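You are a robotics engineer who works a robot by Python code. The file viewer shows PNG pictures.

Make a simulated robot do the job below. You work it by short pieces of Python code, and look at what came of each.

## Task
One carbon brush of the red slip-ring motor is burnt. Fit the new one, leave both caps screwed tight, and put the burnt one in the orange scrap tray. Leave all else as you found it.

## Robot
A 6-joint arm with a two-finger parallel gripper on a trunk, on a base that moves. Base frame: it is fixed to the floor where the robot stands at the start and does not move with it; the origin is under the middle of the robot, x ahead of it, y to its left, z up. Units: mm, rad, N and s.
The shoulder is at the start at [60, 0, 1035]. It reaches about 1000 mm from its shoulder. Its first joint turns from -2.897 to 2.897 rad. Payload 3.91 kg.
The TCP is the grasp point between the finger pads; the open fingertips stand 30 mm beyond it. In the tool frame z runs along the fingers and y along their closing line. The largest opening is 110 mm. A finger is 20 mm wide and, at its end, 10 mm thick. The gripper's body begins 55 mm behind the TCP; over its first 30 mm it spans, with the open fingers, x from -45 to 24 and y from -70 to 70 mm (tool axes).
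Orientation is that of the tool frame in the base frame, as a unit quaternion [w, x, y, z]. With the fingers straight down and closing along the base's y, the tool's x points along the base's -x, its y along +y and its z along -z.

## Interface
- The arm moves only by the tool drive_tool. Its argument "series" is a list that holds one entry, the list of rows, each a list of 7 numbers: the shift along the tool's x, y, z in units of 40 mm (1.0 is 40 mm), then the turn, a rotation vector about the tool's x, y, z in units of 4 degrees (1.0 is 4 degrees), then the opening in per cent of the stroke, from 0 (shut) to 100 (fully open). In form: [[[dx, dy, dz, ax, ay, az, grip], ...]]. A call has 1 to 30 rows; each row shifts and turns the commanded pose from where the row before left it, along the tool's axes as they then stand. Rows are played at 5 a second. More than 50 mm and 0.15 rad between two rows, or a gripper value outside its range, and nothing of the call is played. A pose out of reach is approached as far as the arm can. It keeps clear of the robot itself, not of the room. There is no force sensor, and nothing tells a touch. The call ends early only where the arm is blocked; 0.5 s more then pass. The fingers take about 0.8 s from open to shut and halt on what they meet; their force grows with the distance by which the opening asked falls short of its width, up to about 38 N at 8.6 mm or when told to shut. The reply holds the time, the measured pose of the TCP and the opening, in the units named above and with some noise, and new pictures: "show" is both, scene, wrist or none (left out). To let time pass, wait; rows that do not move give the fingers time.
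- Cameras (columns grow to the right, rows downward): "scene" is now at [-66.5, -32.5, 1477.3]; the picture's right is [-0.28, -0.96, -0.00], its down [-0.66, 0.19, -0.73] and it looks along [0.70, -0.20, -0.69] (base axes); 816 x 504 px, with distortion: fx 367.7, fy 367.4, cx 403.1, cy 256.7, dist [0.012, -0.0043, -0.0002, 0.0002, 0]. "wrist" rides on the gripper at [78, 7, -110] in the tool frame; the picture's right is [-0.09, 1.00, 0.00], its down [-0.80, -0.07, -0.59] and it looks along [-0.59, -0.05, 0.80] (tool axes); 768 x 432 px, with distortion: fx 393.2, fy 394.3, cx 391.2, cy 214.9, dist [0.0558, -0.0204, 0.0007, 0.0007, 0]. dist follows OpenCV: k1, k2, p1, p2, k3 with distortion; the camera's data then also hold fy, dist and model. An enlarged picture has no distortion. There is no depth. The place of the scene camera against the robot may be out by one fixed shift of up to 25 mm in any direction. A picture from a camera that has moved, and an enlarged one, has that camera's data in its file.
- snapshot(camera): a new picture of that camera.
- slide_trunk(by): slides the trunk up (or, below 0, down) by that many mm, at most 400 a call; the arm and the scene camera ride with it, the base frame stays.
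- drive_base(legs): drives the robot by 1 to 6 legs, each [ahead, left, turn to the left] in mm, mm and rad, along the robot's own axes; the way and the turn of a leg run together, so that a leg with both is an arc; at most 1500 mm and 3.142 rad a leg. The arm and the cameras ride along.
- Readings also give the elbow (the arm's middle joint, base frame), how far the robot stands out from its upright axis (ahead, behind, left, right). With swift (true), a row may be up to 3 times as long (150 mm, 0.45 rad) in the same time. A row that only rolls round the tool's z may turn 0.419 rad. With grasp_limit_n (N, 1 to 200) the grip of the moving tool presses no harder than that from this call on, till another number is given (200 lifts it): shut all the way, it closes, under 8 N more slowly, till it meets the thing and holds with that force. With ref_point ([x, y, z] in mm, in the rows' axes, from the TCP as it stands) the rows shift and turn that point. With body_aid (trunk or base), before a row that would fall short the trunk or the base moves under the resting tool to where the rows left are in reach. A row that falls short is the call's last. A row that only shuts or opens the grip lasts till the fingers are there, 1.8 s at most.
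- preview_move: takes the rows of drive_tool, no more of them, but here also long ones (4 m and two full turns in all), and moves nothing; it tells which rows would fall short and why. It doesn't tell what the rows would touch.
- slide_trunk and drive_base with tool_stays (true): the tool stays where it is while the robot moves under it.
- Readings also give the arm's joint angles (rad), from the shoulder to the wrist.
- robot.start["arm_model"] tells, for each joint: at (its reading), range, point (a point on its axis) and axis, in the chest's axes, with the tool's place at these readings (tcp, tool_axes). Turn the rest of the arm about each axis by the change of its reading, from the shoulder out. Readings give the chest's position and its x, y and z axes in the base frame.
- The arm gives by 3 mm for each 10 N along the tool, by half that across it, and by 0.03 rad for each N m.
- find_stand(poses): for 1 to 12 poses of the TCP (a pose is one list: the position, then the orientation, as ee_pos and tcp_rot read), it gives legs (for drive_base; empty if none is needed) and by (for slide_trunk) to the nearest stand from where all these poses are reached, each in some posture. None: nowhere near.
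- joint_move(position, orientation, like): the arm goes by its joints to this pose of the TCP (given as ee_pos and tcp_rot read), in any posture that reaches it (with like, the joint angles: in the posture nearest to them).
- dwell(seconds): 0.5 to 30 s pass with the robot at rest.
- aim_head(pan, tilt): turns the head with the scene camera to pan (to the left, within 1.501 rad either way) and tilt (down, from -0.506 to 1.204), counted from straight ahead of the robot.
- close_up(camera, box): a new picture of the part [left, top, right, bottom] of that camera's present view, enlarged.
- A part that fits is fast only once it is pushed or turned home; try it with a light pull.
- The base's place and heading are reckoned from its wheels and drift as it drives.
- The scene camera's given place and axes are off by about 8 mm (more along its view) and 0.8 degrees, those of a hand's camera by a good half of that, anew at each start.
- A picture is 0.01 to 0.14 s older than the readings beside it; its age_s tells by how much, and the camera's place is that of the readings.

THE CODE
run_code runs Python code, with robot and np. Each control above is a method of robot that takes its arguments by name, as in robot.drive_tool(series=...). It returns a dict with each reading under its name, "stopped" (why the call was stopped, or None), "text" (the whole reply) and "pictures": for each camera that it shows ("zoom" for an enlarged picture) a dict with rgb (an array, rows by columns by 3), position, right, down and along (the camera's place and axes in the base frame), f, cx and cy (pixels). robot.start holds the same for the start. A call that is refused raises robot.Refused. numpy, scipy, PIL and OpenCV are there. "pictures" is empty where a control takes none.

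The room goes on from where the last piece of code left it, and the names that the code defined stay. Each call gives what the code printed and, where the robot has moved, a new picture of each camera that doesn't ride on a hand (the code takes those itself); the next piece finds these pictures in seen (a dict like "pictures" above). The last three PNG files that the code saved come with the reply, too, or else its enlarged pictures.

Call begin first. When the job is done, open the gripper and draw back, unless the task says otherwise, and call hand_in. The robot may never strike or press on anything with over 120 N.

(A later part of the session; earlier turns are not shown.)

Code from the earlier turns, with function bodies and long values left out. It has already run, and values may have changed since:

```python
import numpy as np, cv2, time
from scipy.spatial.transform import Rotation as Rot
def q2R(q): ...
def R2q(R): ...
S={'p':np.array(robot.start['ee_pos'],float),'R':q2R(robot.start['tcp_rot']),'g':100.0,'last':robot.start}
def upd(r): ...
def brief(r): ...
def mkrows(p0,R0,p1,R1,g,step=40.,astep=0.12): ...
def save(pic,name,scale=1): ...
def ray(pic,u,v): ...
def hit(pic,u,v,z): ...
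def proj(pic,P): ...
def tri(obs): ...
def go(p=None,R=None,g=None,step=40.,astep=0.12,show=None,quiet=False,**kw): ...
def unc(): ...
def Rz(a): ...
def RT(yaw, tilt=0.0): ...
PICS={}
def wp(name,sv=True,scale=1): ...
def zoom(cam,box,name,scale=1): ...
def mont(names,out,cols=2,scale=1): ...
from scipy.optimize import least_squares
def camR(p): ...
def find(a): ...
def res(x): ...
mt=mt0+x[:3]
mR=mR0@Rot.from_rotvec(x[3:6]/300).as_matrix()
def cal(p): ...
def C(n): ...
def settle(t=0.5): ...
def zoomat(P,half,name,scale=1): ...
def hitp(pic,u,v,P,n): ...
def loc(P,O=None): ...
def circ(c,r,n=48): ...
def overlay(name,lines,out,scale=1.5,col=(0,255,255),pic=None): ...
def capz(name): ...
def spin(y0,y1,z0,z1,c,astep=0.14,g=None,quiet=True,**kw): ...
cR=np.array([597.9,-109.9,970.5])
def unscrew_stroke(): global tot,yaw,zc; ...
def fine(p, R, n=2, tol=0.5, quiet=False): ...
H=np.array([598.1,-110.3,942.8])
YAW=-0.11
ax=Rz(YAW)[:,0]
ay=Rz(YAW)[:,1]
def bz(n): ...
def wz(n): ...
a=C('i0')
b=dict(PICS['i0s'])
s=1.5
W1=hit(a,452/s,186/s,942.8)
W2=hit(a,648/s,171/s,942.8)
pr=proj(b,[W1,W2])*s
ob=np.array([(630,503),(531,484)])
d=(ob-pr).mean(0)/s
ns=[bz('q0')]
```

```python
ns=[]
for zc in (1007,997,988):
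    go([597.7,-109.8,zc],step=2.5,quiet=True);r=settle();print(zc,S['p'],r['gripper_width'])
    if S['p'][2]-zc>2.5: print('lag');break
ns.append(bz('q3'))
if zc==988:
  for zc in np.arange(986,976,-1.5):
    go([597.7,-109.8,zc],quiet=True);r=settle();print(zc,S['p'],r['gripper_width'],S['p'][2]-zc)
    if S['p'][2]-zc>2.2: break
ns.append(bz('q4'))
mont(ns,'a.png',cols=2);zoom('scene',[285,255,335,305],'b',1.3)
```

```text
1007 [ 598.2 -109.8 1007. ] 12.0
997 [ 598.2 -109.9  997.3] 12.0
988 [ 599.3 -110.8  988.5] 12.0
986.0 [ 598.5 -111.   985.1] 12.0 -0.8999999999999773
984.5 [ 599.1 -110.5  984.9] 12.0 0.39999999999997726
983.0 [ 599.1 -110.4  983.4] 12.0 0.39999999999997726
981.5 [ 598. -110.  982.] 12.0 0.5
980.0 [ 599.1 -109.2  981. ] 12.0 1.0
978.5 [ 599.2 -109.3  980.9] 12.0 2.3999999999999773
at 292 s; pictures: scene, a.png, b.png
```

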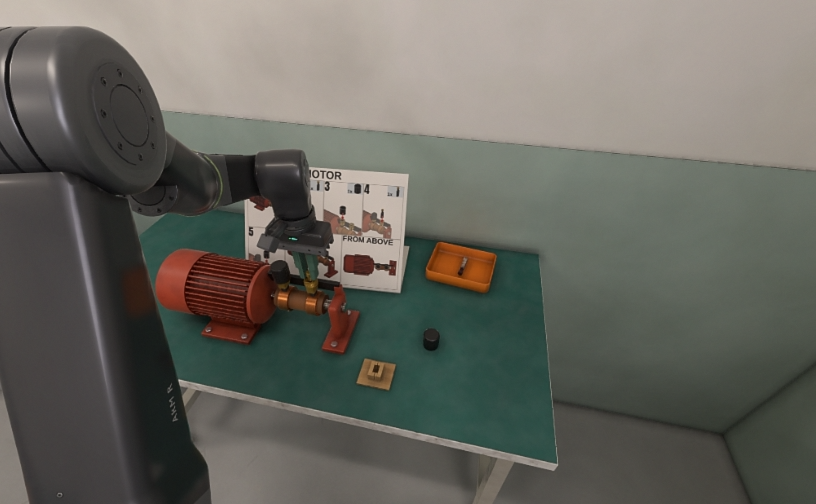

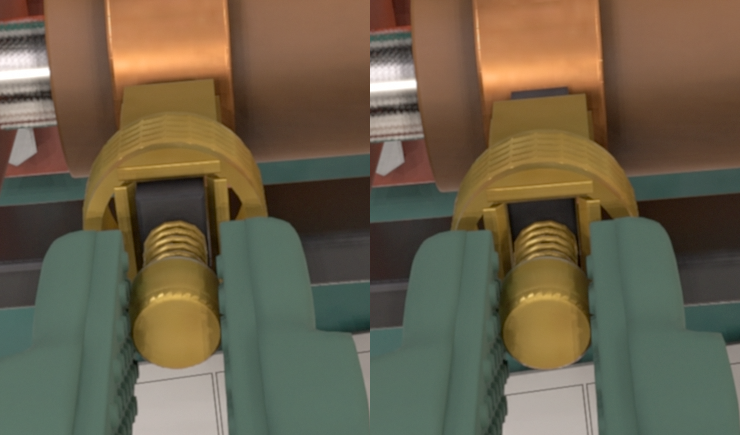

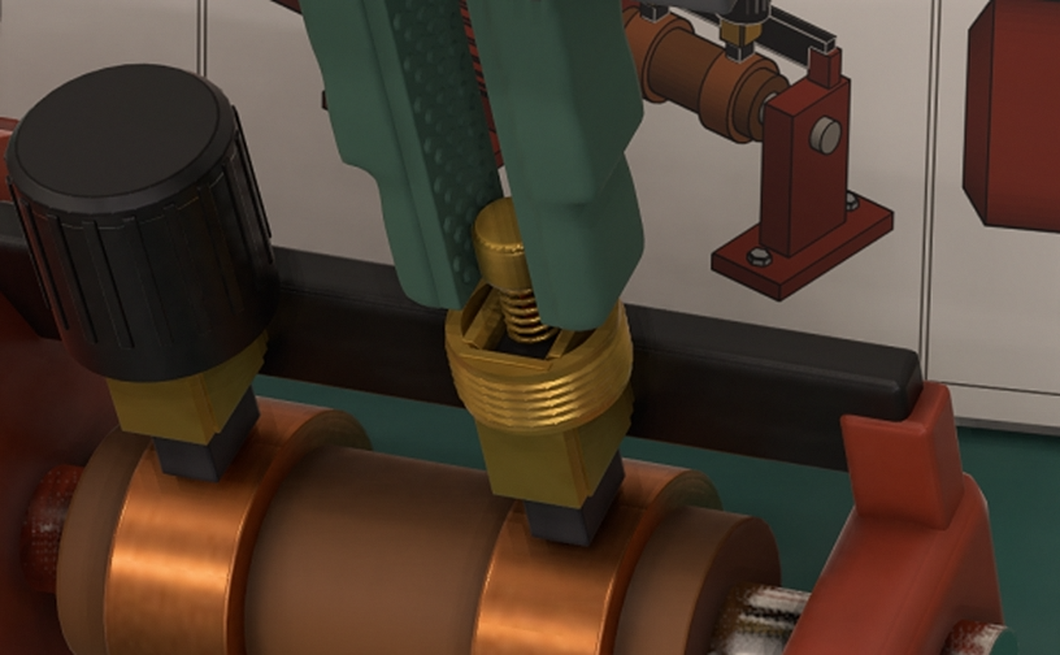

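```python
go([597.7,-109.8,980],quiet=True);go(g=28,quiet=True);settle()
go([597.7,-109.8,1020],step=10,quiet=True,grasp_limit_n=200);settle()
zoomat([cR[0],cR[1],945],70,'h2',1.0)
zoom('scene',[285,255,335,305],'b',1.0)
go([590,-250,1030],g=50,quiet=True);unc()
go([580.4,-370.3,960],RT(YAW),quiet=True)
go([580.4,-370.3,880],RT(YAW),quiet=True,step=25);settle()
cT=np.array([580.4,-370.3,819.8])
zoomat(cT,110,'t4')
overlay('t4',[circ(cT,15.5),circ(cT-[0,0,39],17)],'t4.png')
```

```text
at 300 s; pictures: scene, h2.png, b.png, t4.png
```

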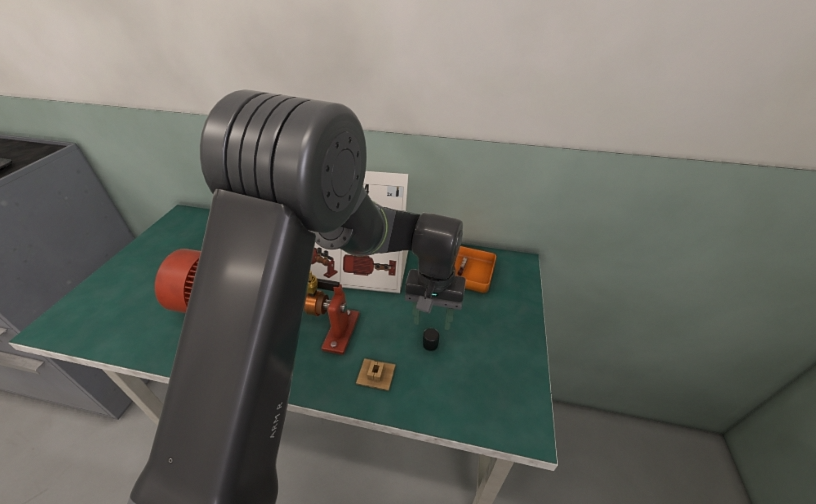

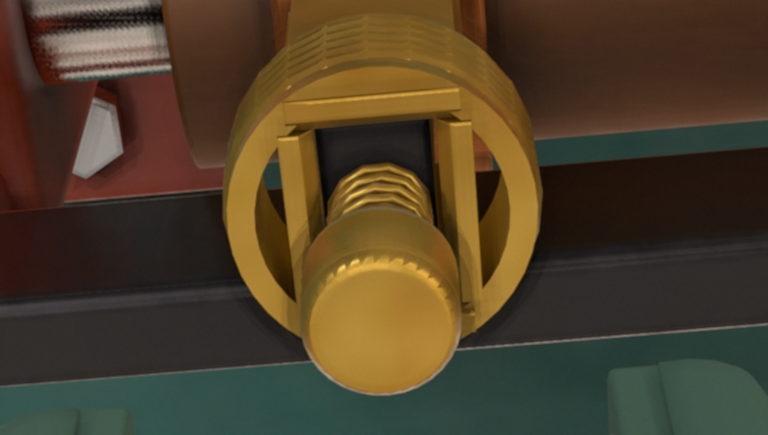

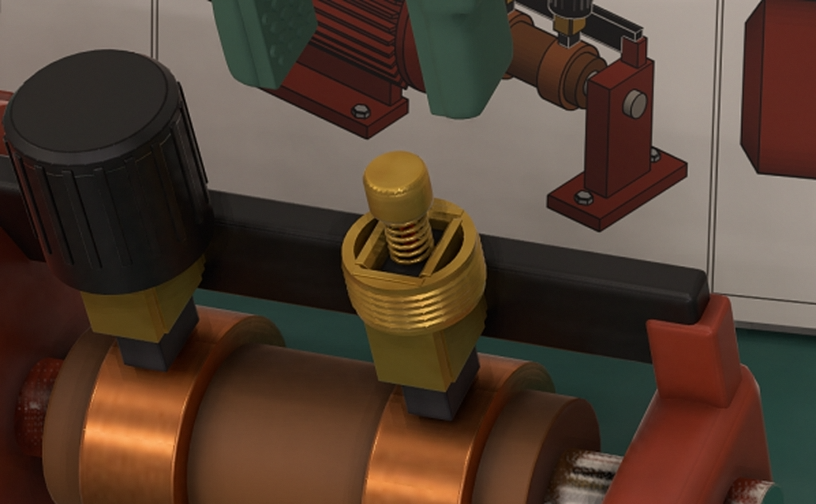

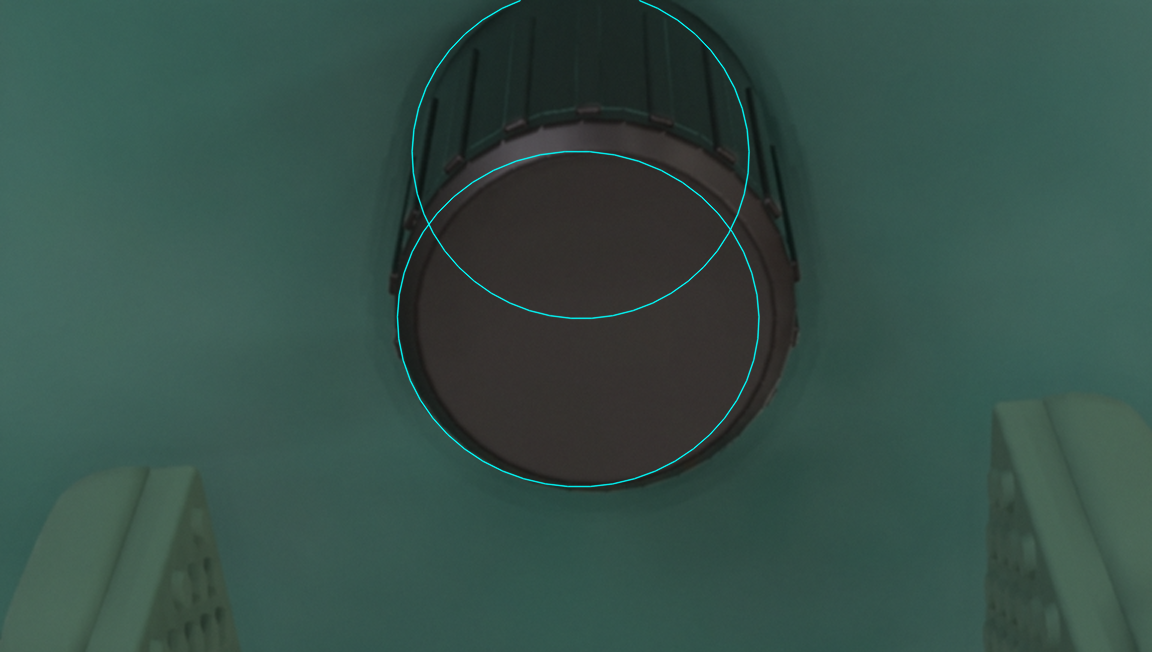

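```python
go([580.2,-369.5,850],step=15,quiet=True)
go([580.2,-369.5,824.6],step=8,quiet=True);settle();print(S['p'],S['last']['tcp_rot'])
capz('a')
go(g=0,quiet=True);brief(settle());gz=S['p'][2]
go(S['cp']+[0,0,20],step=8,quiet=True);brief(settle())
capz('b')
```

```text
[ 581.7 -370.   826.8] [0.0, 0.054, 0.999, 0.0]
t 304.5 pos [581.3, -369.0, 827.7] rot [0.001, 0.054, 0.999, 0.0] w 33.3 stop None j [1.47, 0.99, 0.0, 1.319, 0.0, 0.826, -0.155]
t 306.1 pos [582.2, -368.8, 847.1] rot [0.001, 0.054, 0.999, -0.001] w 33.3 stop None j [1.47, 0.955, 0.0, 1.318, -0.003, 0.862, -0.154]
at 306 s; pictures: scene, a.png, b.png
```

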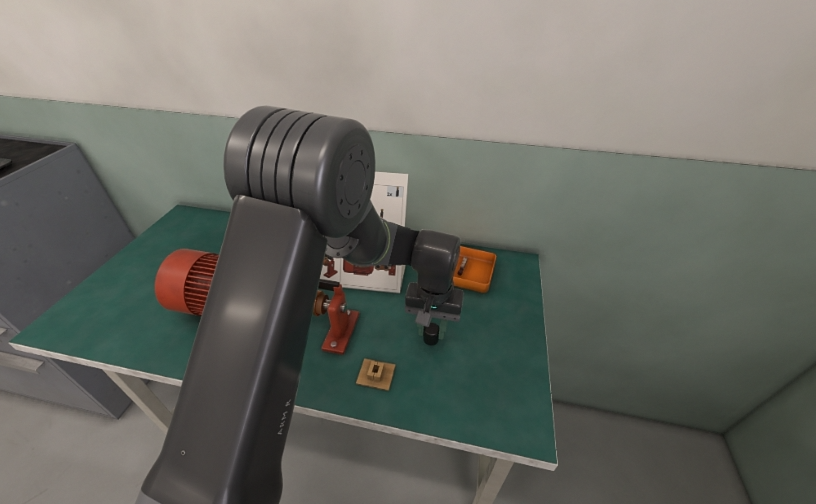

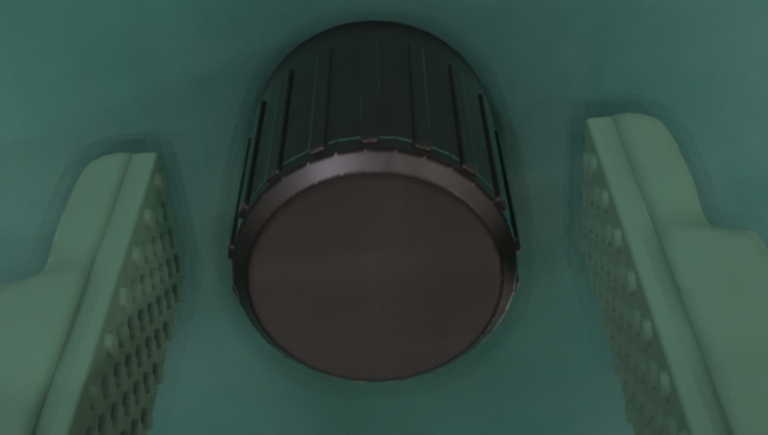

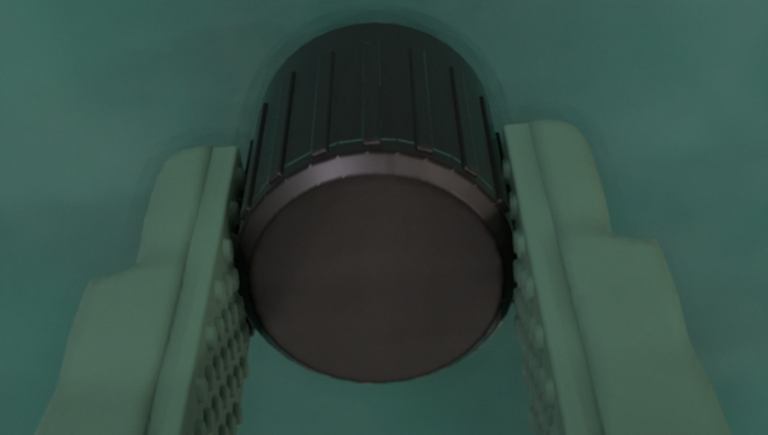

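```python
def toolpic(n):
    q=dict(PICS[n]);q.update(position=mt,right=mR[:,0],down=mR[:,1],along=mR[:,2]);return q
tpb=toolpic('b')
def capfit(ext,r=None,z=None,pic=tpb):
    def f(x):
        uv=proj(pic,circ([x[0],x[1],x[2] if z is None else z],x[2] if r is None else r,200))
        return np.array([uv[:,0].min(),uv[:,0].max(),uv[:,1].min(),uv[:,1].max()])-ext
    s=least_squares(f,[0,0,15 if r is None else 5]);return s.x,s.fun
print('before',capfit([251,508,209,410],z=4.6))
print('k0',capfit([77+170,337+170,200,409],z=4.5))
print('now',capfit([252,504,173,380],z=7.6))
```

```text
before (array([-1.89 ,  0.19 , 15.222]), array([ 1.163, -1.165, -1.36 ,  1.559]))
k0 (array([-1.077, -0.039, 15.478]), array([-0.031,  0.031,  0.036, -0.041]))
now (array([ 0.847,  0.259, 15.173]), array([-0.183,  0.183,  0.209, -0.239]))
at 306 s; pictures: none, as the robot has not moved
```

```python
capo=np.array([0.85,0.26,0.])
Hc=np.array([598.2,-110.2,0.])
def tcp_for(yaw,z,c=None,o=None):
    c=Hc if c is None else c;o=capo if o is None else o
    p=c-RT(yaw)@o;p[2]=z;return p
go([580,-370,1040],quiet=True);settle();unc()
go([590,-240,1045],RT(1.4),quiet=True,astep=0.14)
yaw=2.85
go(tcp_for(yaw,1045),RT(yaw),quiet=True,astep=0.14)
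go(tcp_for(yaw,1020),quiet=True,step=8);fine(tcp_for(yaw,1020),RT(yaw),n=1,tol=1.0)
go(tcp_for(yaw,997),quiet=True,step=4);brief(settle());print(S['cp'])
zoom('wrist',[330,80,455,170],'c0',1.5)
zoom('scene',[285,250,335,300],'c0s',1.5)
```

```text
fine [ 595.  -110.8 1021.3] err [-2.461 -1.093  1.3  ] [-0.243 -0.08  -0.201] w 33.3
t 318.0 pos [594.2, -110.1, 997.7] rot [0.002, 0.989, -0.147, 0.001] w 33.3 stop None j [0.995, 0.688, 0.0, 1.312, -0.005, 1.14, -2.632]
[ 597.461 -109.707  997.   ]
at 318 s; pictures: scene, c0.png, c0s.png
```

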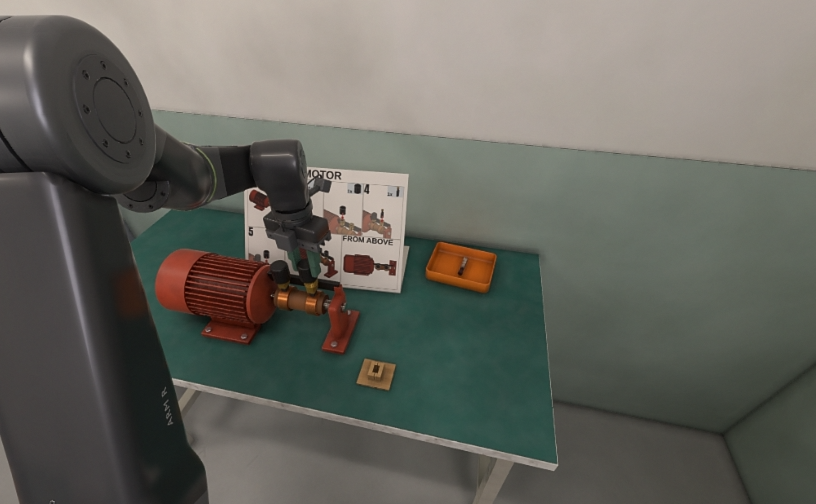

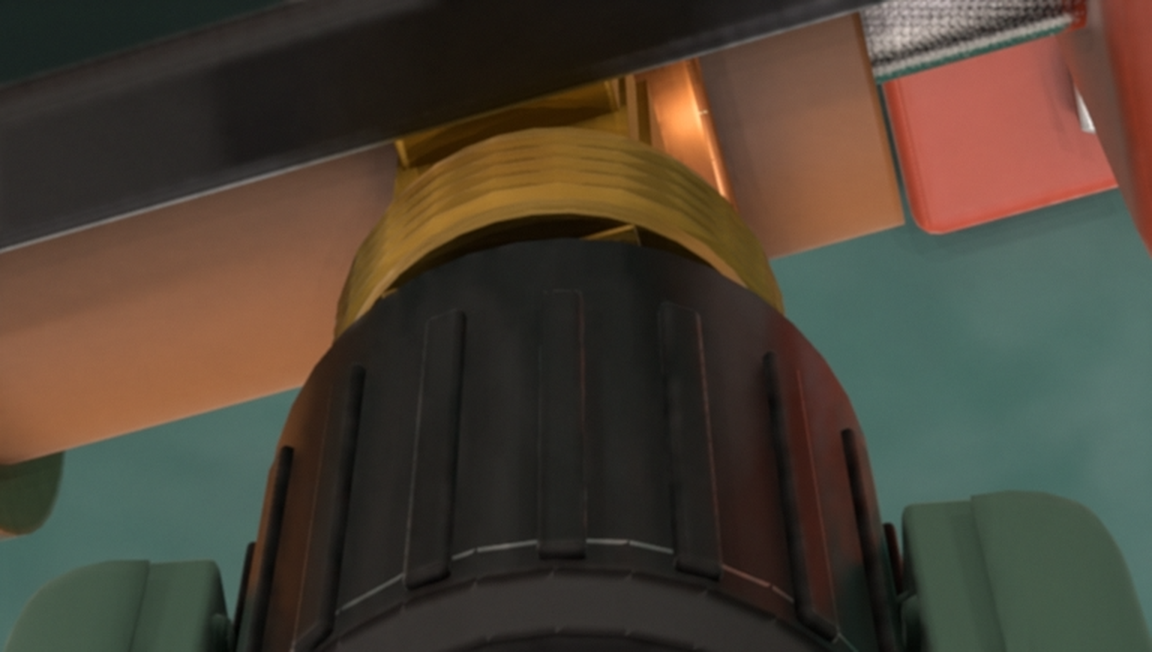

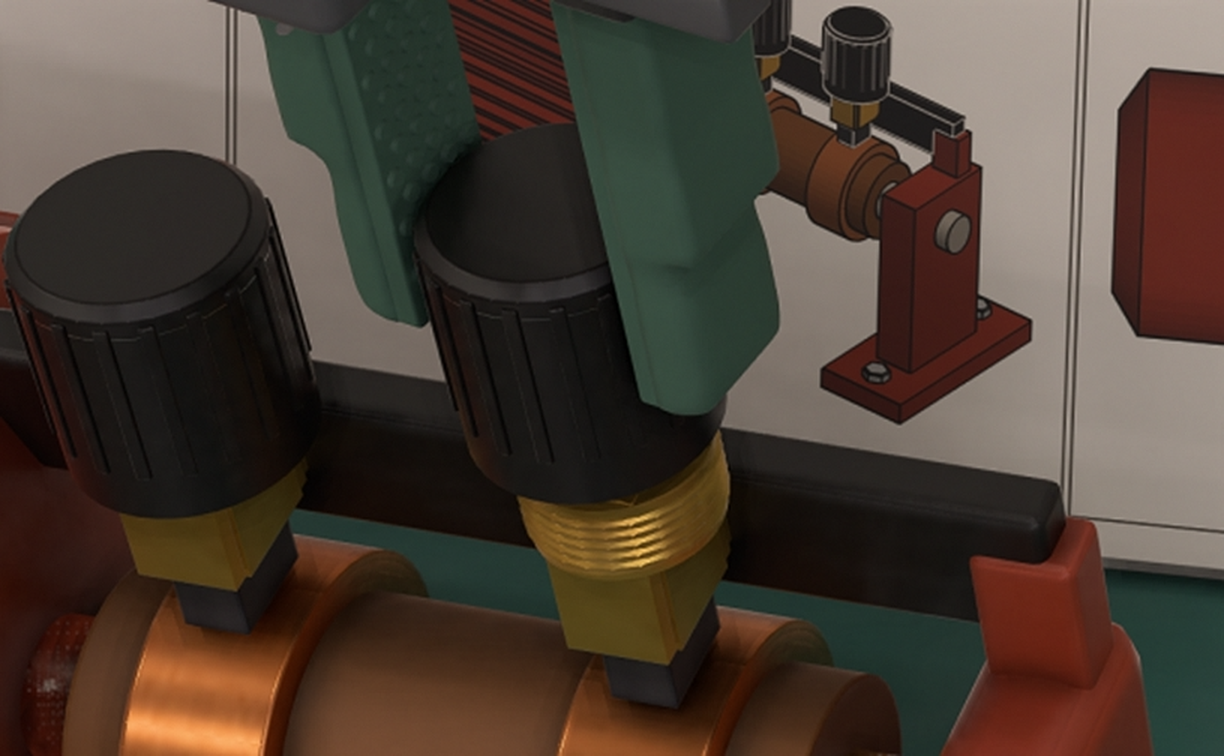

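```python
def arcfit(pic,pts,z,r,s=1.5):
    P=np.array([hit(pic,u/s,v/s,z)[:2] for u,v in pts])
    f=least_squares(lambda c:np.linalg.norm(P-c,axis=1)-r,Hc[:2]);return f.x,f.fun
a=C('c0')
print('ring inner',arcfit(a,[(396,286),(450,243),(560,214),(660,230),(730,275)],942.8,11.2))
print('ring outer',arcfit(a,[(336,335),(385,262),(450,212),(560,186),(670,205),(760,275),(782,315)],942.8,13.5))
print('cap',arcfit(a,[(300,390),(335,340),(395,288),(470,254),(565,239),(650,248),(720,273),(785,318),(840,385)],S['p'][2]-46.7,17.1))
print(S['p']+S['R']@capo)
```

```text
ring inner (array([ 599.259, -111.996]), array([ 0.5  , -0.029, -0.491, -0.095,  0.537]))
ring outer (array([ 598.463, -111.577]), array([ 0.458, -0.001, -0.102, -0.265, -0.006,  0.226,  0.217]))
cap (array([ 595.04, -110.51]), array([ 0.073,  0.051,  0.05 , -0.041, -0.093, -0.066,  0.003,  0.026,  0.13 ]))
[ 594.938 -110.596  997.703]
at 318 s; pictures: none, as the robot has not moved
```

```python
go(S['cp']+[3.5,-0.9,-5.5],step=2,quiet=True);brief(settle());print(S['cp'])
zoom('wrist',[330,80,455,170],'c1',1.5)
zoom('scene',[285,250,335,300],'c1s',1.5)
overlay('c1',[circ([598.5,-111,942.8],13.5),circ([598.5,-111,931.5],13.7),circ(S['p']+S['R']@(capo+[0,0,46.7]),17.1)],'c1.png')
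```

```text
t 319.4 pos [599.2, -110.8, 992.4] rot [0.002, 0.989, -0.147, 0.001] w 33.3 stop None j [0.998, 0.702, 0.0, 1.306, -0.005, 1.133, -2.635]
[ 600.961 -110.607  991.5  ]
at 319 s; pictures: scene, c1s.png, c1.png
```

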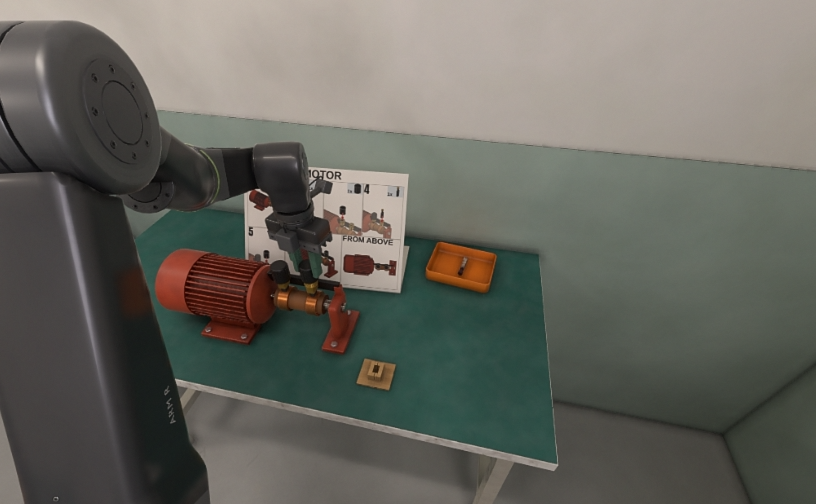

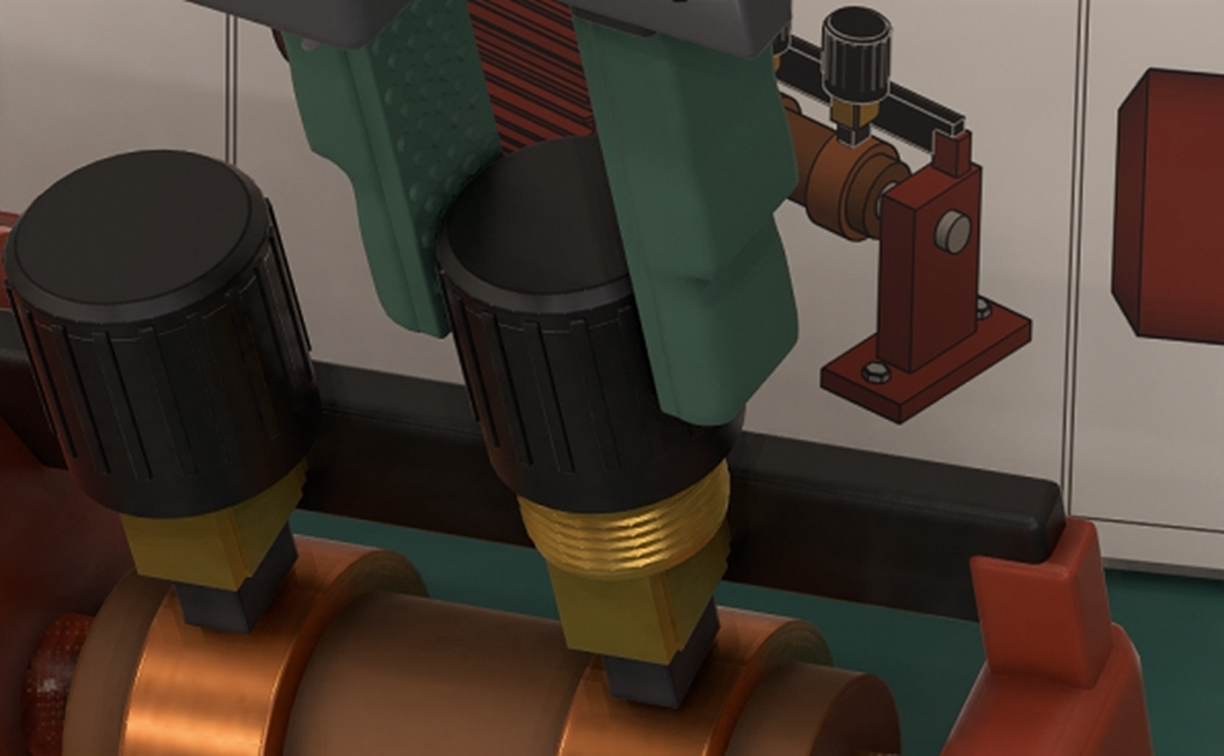

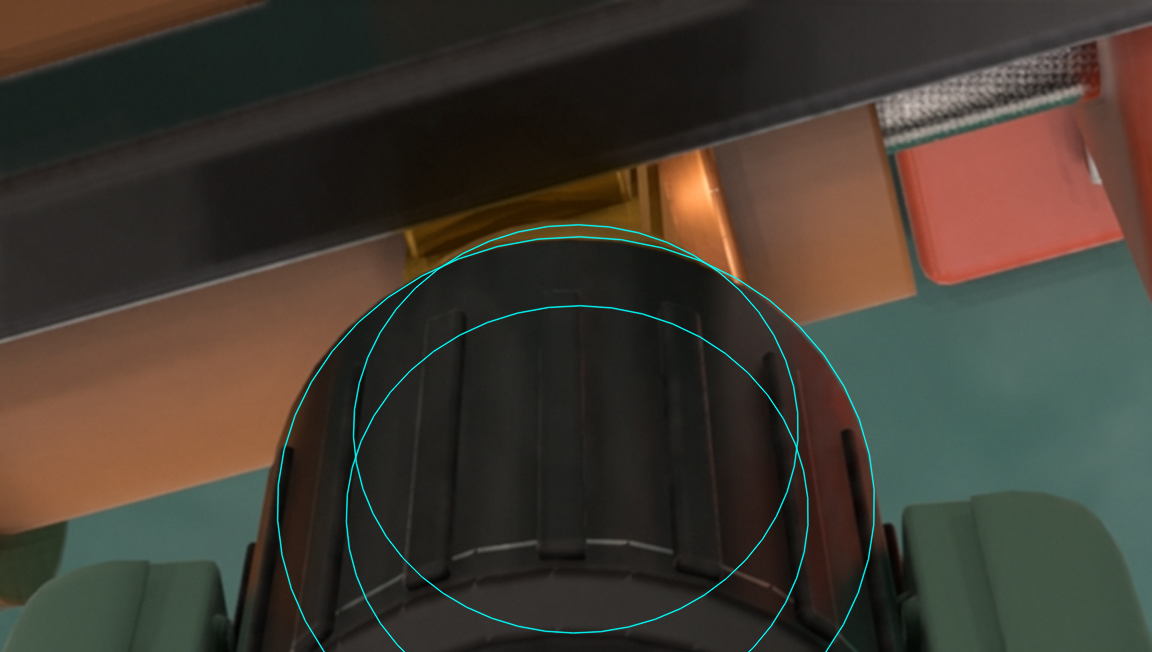

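```python
base=S['cp']+[-1.2,0.2,0]
for zc in np.arange(990,976,-1.5):
    go([base[0],base[1],zc],quiet=True);r=settle();print(zc,S['p'],r['gripper_width'],round(S['p'][2]-zc,1))
    if S['p'][2]-zc>3.0: break
capz('a');zoom('scene',[285,250,335,300],'b',1.5)
```

```text
990.0 [ 598.8 -109.8  991.4] 33.3 1.4
988.5 [ 598.4 -109.2  989.1] 33.3 0.6
987.0 [ 598.5 -110.6  987.3] 33.3 0.3
985.5 [ 598.5 -110.1  986.1] 33.3 0.6
984.0 [ 597.6 -110.3  985.7] 33.2 1.7
982.5 [ 597.6 -110.3  985.7] 33.2 3.2
at 326 s; pictures: scene, a.png, b.png
```

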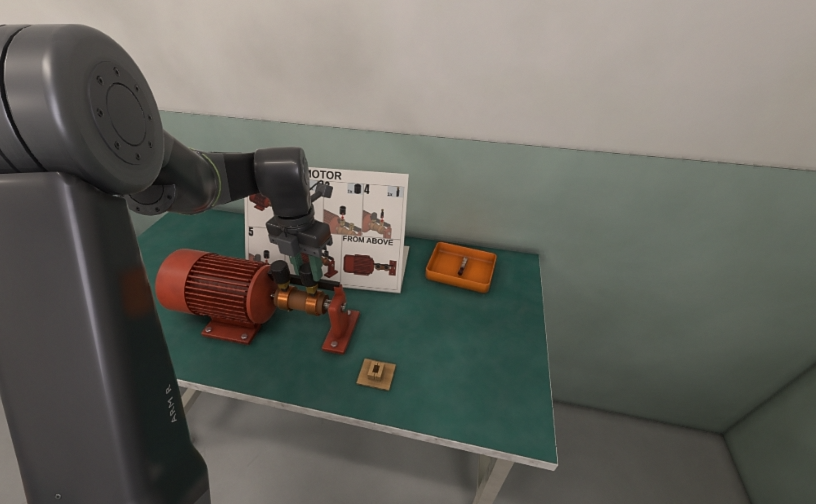

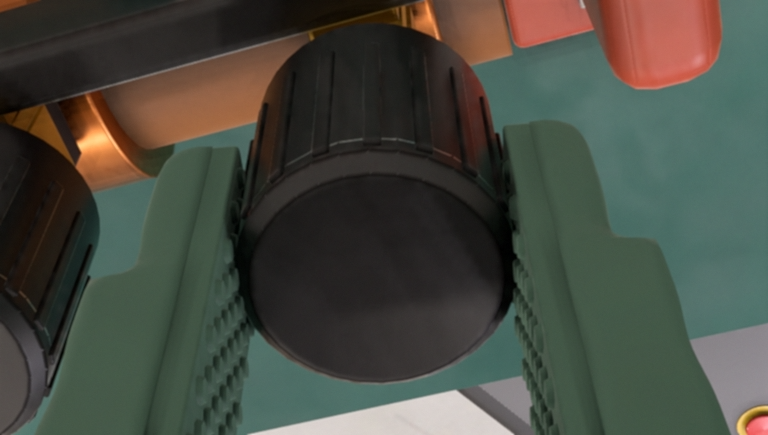

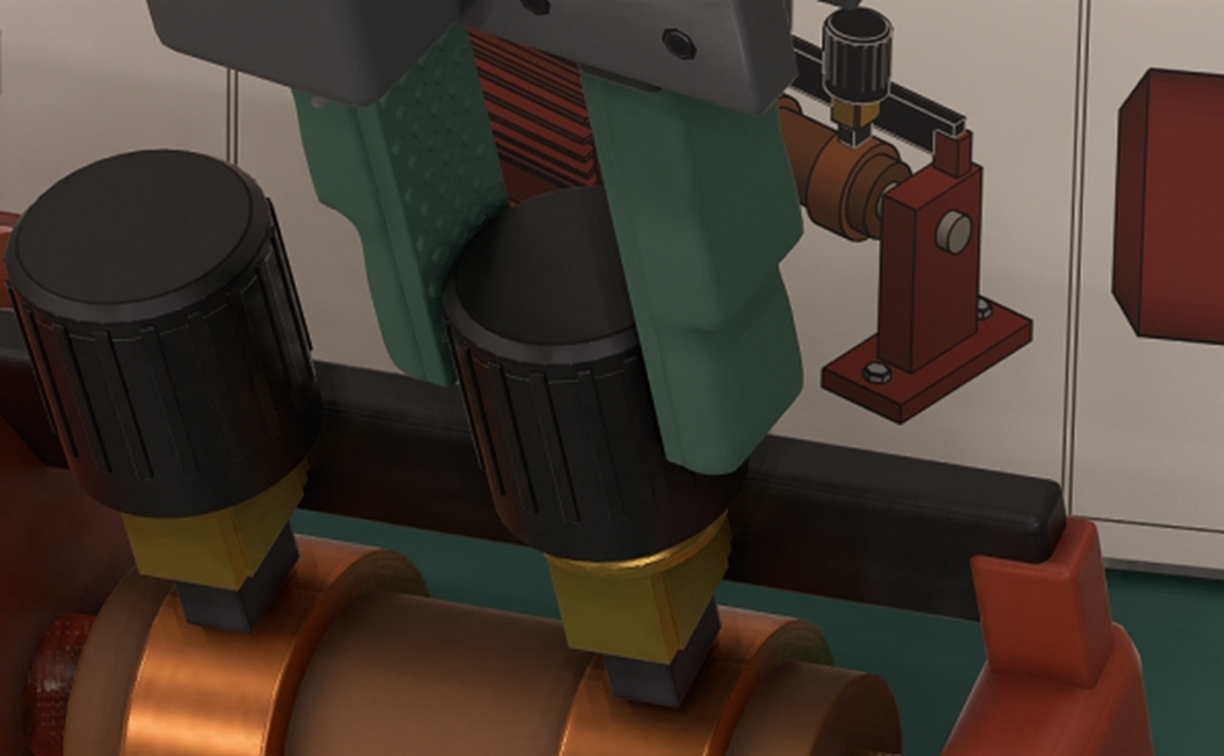

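```python
cc=base+RT(yaw)@capo;cc[2]=0;print(cc)
zc=983.0;totc=0
for i in range(9):
    yaw-=0.6;zc-=0.19;totc+=0.6
    go(tcp_for(yaw,zc,cc),RT(yaw),astep=0.1,quiet=True);r=settle()
    print(round(totc,2),round(yaw,2),round(zc,2),r['ee_pos'],r['gripper_width'],r['joint angles'][-1],np.degrees(Rot.from_matrix(S['R']@RT(yaw).T).as_rotvec()))
    if 'cp' not in S: break
capz('a');zoom('scene',[285,250,335,300],'b',1.5)
```

```text
[ 600.5 -110.9    0. ]
0.6 2.25 982.81 [597.7, -110.2, 985.5] 33.2 -2.039 [ 0.     0.    -0.098]
1.2 1.65 982.62 [598.0, -110.1, 985.3] 33.2 -1.44 [-0.078 -0.084  0.082]
1.8 1.05 982.43 [597.8, -110.1, 985.1] 33.2 -0.841 [-0.115  0.198 -0.003]
2.4 0.45 982.24 [597.9, -110.3, 984.9] 33.2 -0.241 [-0.026  0.112 -0.129]
3.0 -0.15 982.05 [598.0, -110.4, 984.7] 33.2 0.358 [ 0.017  0.229 -0.01 ]
3.6 -0.75 981.86 [599.1, -110.0, 983.8] 33.2 0.955 [ 0.084  0.213 -0.099]
4.2 -1.35 981.67 [598.9, -110.2, 983.6] 33.2 1.557 [-0.036  0.322 -0.149]
4.8 -1.95 981.48 [598.7, -110.2, 983.4] 33.2 2.157 [ 0.095  0.064 -0.13 ]
5.4 -2.55 981.29 [598.0, -109.7, 982.9] 33.2 2.761 [-0.033  0.11  -0.179]
at 345 s; pictures: scene, a.png, b.png
```

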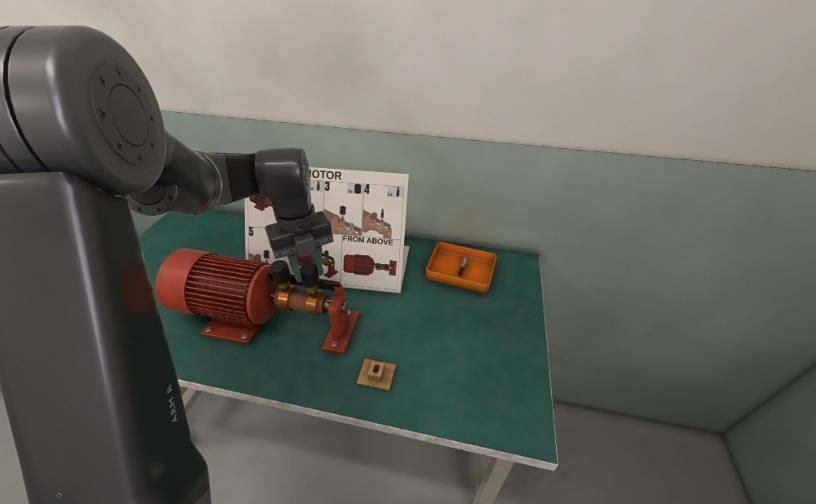

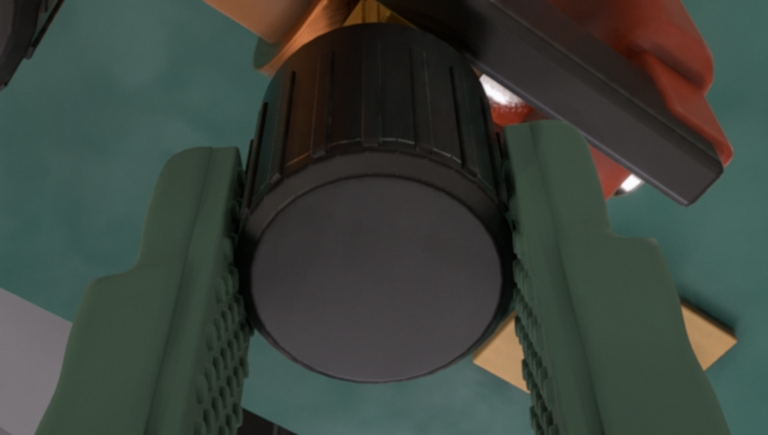

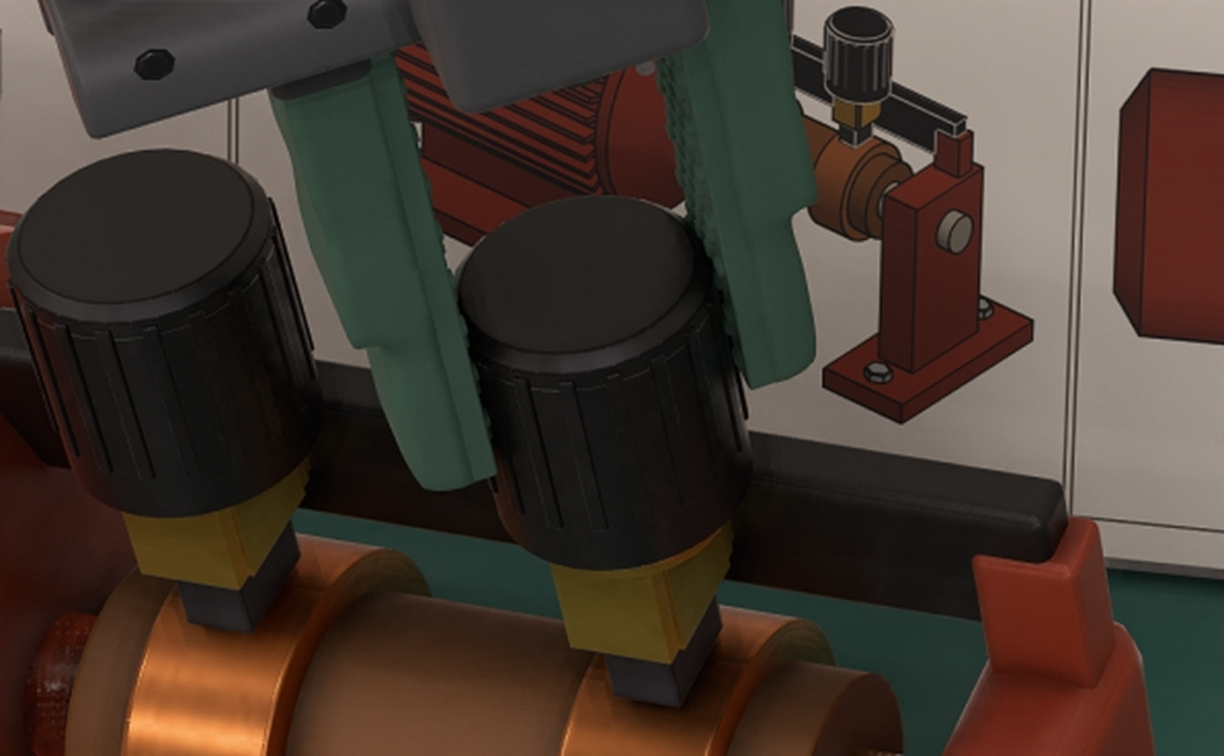

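```python
def ribs(n):
    p=robot.close_up(camera='wrist',box=[350,125,435,205])['pictures']['zoom'];PICS[n]=p
    PICS[n+'c']={'rgb':np.clip(255*(p['rgb'][:,150:620]/255.)**0.55,0,255).astype(np.uint8)};return n+'c'
def lag(yaw): return np.degrees(Rot.from_matrix(S['R']@RT(yaw).T).as_rotvec())[2]
def regrip(z,c,y1=2.85,lim=200):
    global yaw,zc,cc
    go([S['cp'][0],S['cp'][1],S['p'][2]-0.5],quiet=True)
    go(g=44,quiet=True);settle()
    cc=np.array(c,float)
    spin(yaw,y1,z,z,cc);yaw=y1;brief(settle())
    go(g=0,quiet=True,grasp_limit_n=lim);brief(settle());zc=z
def cw(n,d,push=0.0,tag='r'):
    global yaw,zc,totc
    ns=[ribs(tag+'0')];l0=lag(yaw);zc-=push
    for i in range(n):
        yaw-=d;zc-=0.318*d;totc+=d
        r0=go([cc[0],cc[1],zc],RT(yaw),astep=0.08,quiet=True);r=settle()
        print(round(totc,2),round(yaw,2),round(zc,2),r['ee_pos'],r['gripper_width'],r['joint angles'][-1],'lag',round(lag(yaw)-l0,2))
        ns.append(ribs(tag+str(i+1)))
        if 'cp' not in S or lag(yaw)-l0>0.9: break
    return ns
regrip(979.3,[599.4,-110.4])
ns=cw(6,0.9,0.7)
mont([ns[0],ns[len(ns)//2],ns[-1]],'a.png',cols=3);zoom('scene',[285,250,335,300],'b',1.2)
```

```text
t 356.7 pos [598.0, -110.7, 982.7] rot [0.004, 0.989, -0.147, -0.001] w 48.2 stop None j [0.997, 0.717, 0.0, 1.314, -0.009, 1.114, -2.634]
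t 358.3 pos [599.8, -111.0, 981.5] rot [0.004, 0.989, -0.147, 0.0] w 33.3 stop None j [0.997, 0.716, 0.0, 1.316, -0.009, 1.11, -2.635]
6.3 1.95 978.31 [598.1, -111.8, 982.2] 33.7 -1.735 lag 0.08
7.2 1.05 978.03 [598.4, -110.3, 982.1] 33.7 -0.836 lag -0.11
8.1 0.15 977.74 [596.8, -110.4, 981.1] 33.7 0.07 lag -0.25
9.0 -0.75 977.46 [597.0, -109.9, 980.8] 33.7 0.963 lag -0.0
9.9 -1.65 977.17 [597.1, -110.2, 980.7] 33.7 1.861 lag -0.04
10.8 -2.55 976.88 [597.5, -110.4, 980.4] 33.7 2.768 lag -0.23
at 378 s; pictures: scene, a.png, b.png
```

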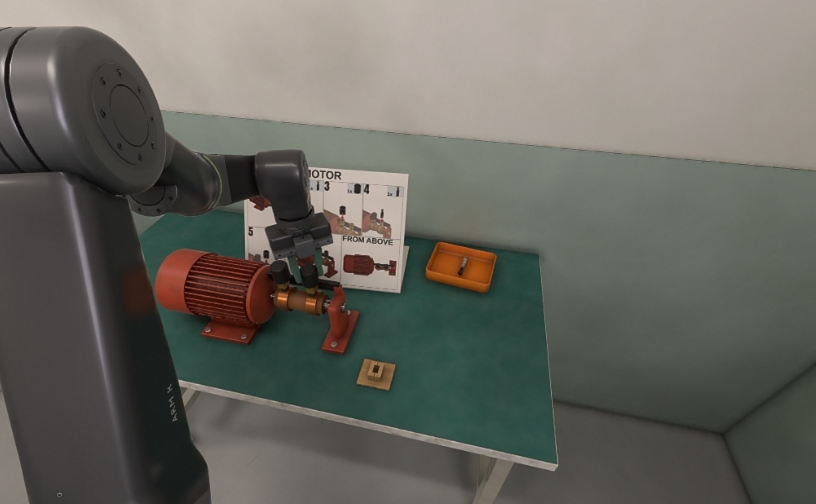

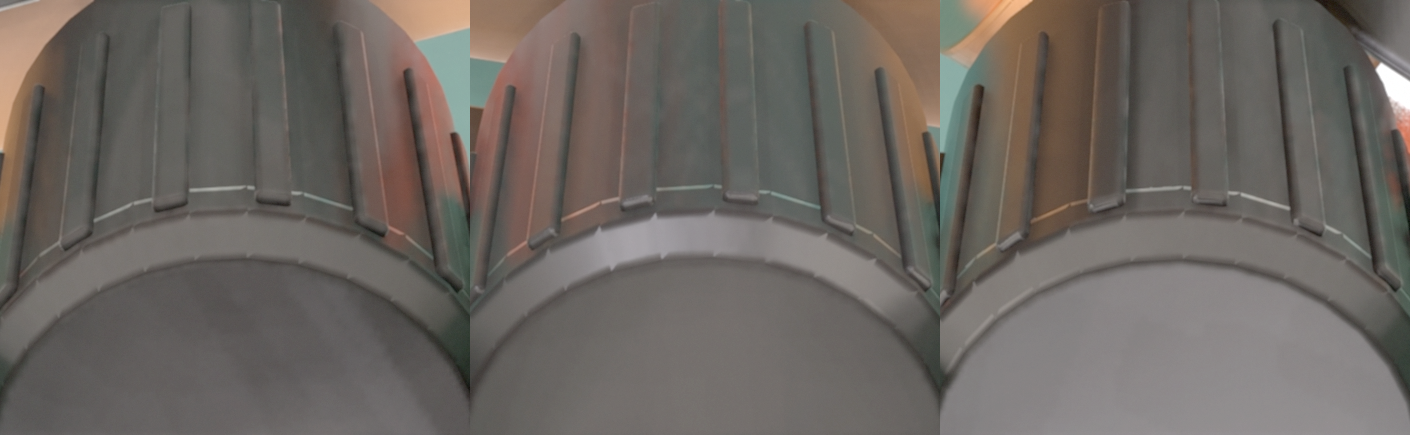

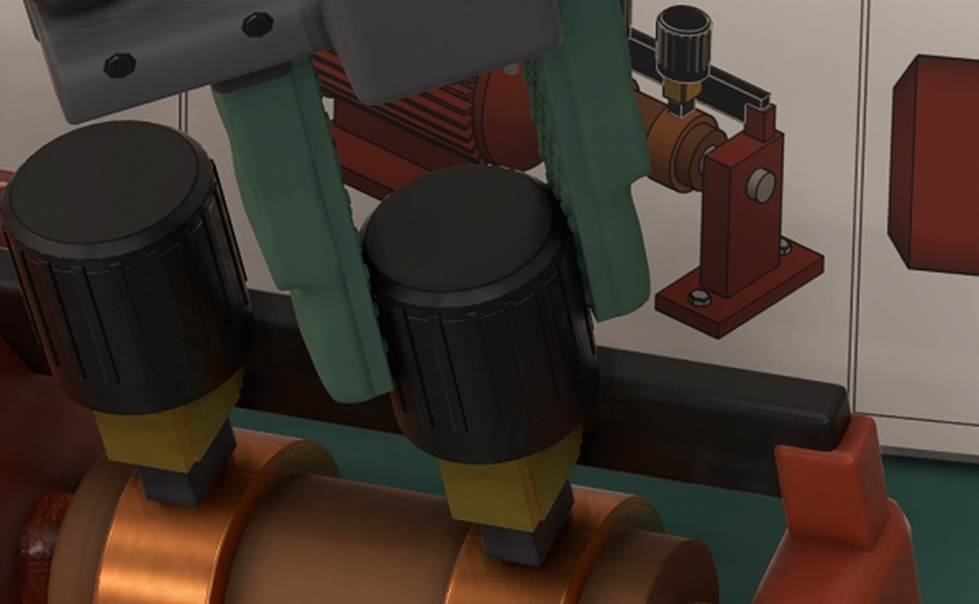

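```python
def regrip(z,c,y1=2.85,lim=200):
    global yaw,zc,cc
    go(g=44,quiet=True);settle();unc()
    cc=np.array(c,float)
    spin(yaw,y1,z,z,cc);yaw=y1;brief(settle())
    if np.abs(S['p']-[cc[0],cc[1],z]).max()>1.5:
        S['cp']=S['cp']+0.7*(S['p']-S['cp']);go([cc[0],cc[1],z],quiet=True);brief(settle())
    go(g=0,quiet=True,grasp_limit_n=lim);brief(settle());zc=z
regrip(977.5,[598.2,-110.3])
ns=cw(6,0.9,0.5)
mont([ns[0],ns[len(ns)//2],ns[-1]],'a.png',cols=3);zoom('scene',[285,250,335,300],'b',1.2)
```

```text
t 389.0 pos [599.2, -109.9, 979.0] rot [0.001, 0.989, -0.146, 0.002] w 48.4 stop None j [0.998, 0.721, 0.0, 1.321, -0.003, 1.096, -2.637]
t 390.6 pos [598.8, -110.5, 978.0] rot [0.001, 0.989, -0.146, 0.001] w 33.7 stop None j [0.998, 0.723, 0.0, 1.319, -0.005, 1.096, -2.637]
11.7 1.95 976.71 [599.2, -110.3, 977.0] 33.7 -1.74 lag 0.22
12.6 1.05 976.43 [597.6, -110.8, 977.5] 33.7 -0.841 lag 0.34
13.5 0.15 976.14 [597.6, -109.9, 977.0] 33.7 0.058 lag 0.1
14.4 -0.75 975.86 [596.8, -109.4, 976.0] 33.7 0.956 lag 0.14
15.3 -1.65 975.57 [598.9, -108.7, 975.9] 33.7 1.859 lag 0.17
16.2 -2.55 975.28 [599.1, -109.9, 975.9] 33.7 2.761 lag -0.09
at 410 s; pictures: scene, a.png, b.png
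```

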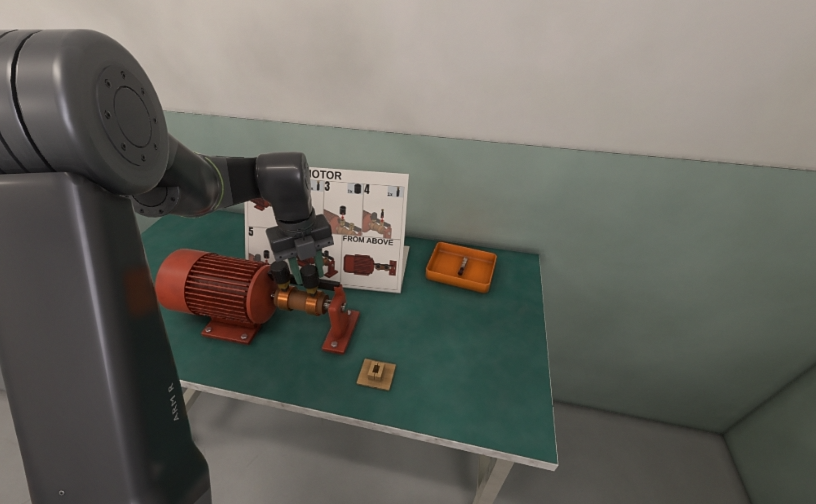

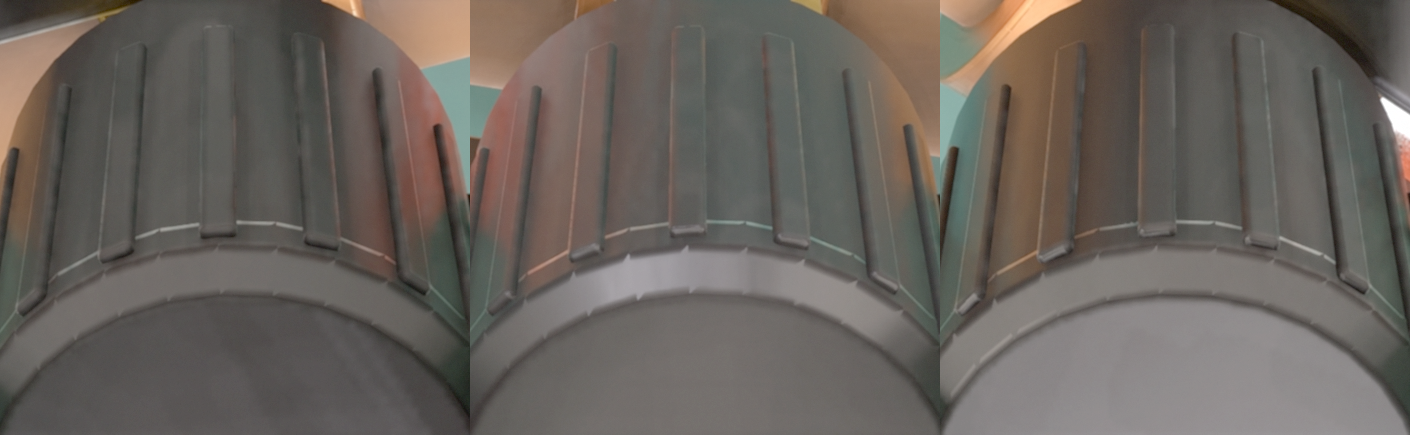

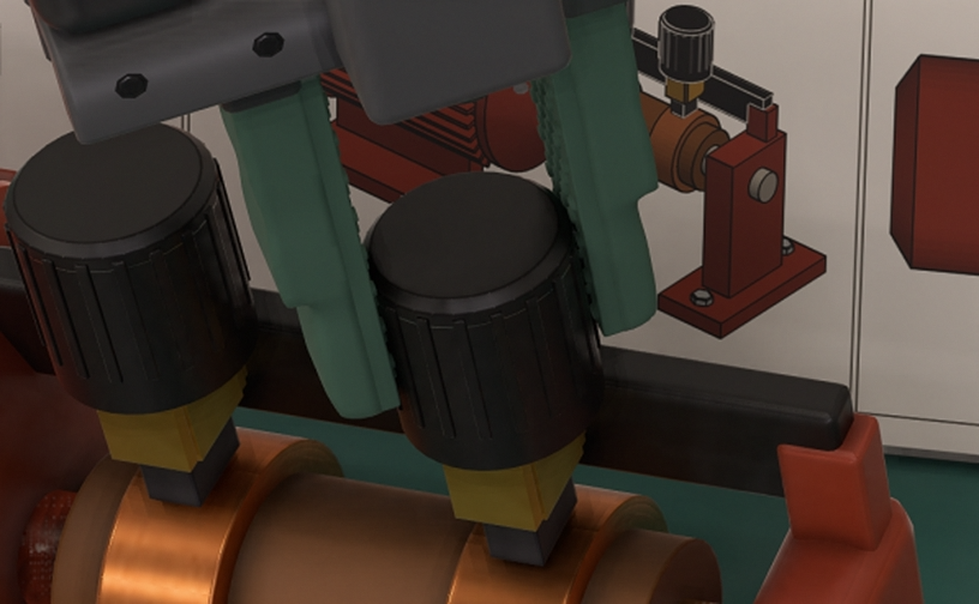

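```python
regrip(976.0,[598.2,-110.3])
ns=cw(3,0.6,0.5,'e')
ns2=cw(14,0.15,0,'f')
print(len(ns2))
mont([ns[0]]+ns2[-5:],'a.png',cols=3);zoom('scene',[285,250,335,300],'b',1.2)
```

```text
t 422.4 pos [597.1, -110.5, 976.0] rot [0.0, 0.989, -0.151, 0.001] w 47.9 stop None j [0.998, 0.719, 0.0, 1.328, -0.002, 1.093, -2.63]
t 424.2 pos [597.3, -110.2, 976.3] rot [-0.001, 0.989, -0.147, 0.003] w 33.4 stop None j [0.998, 0.717, 0.0, 1.328, -0.002, 1.089, -2.635]
16.8 2.25 975.31 [597.2, -109.8, 977.7] 33.4 -2.035 lag 0.1
17.4 1.65 975.12 [597.5, -109.7, 977.5] 33.4 -1.44 lag -0.04
18.0 1.05 974.93 [597.6, -109.8, 977.1] 33.4 -0.836 lag -0.11
18.15 0.9 974.88 [597.7, -109.8, 977.0] 33.4 -0.689 lag 0.19
18.3 0.75 974.83 [597.8, -109.9, 977.0] 33.4 -0.541 lag 0.27
18.45 0.6 974.78 [597.8, -110.0, 976.9] 33.4 -0.391 lag 0.27
18.6 0.45 974.74 [597.9, -110.0, 976.9] 33.4 -0.239 lag 0.07
18.75 0.3 974.69 [597.9, -110.1, 976.8] 33.4 -0.094 lag 0.38
18.9 0.15 974.64 [597.7, -110.2, 976.8] 33.4 0.047 lag 1.01
7
at 439 s; pictures: scene, a.png, b.png
```

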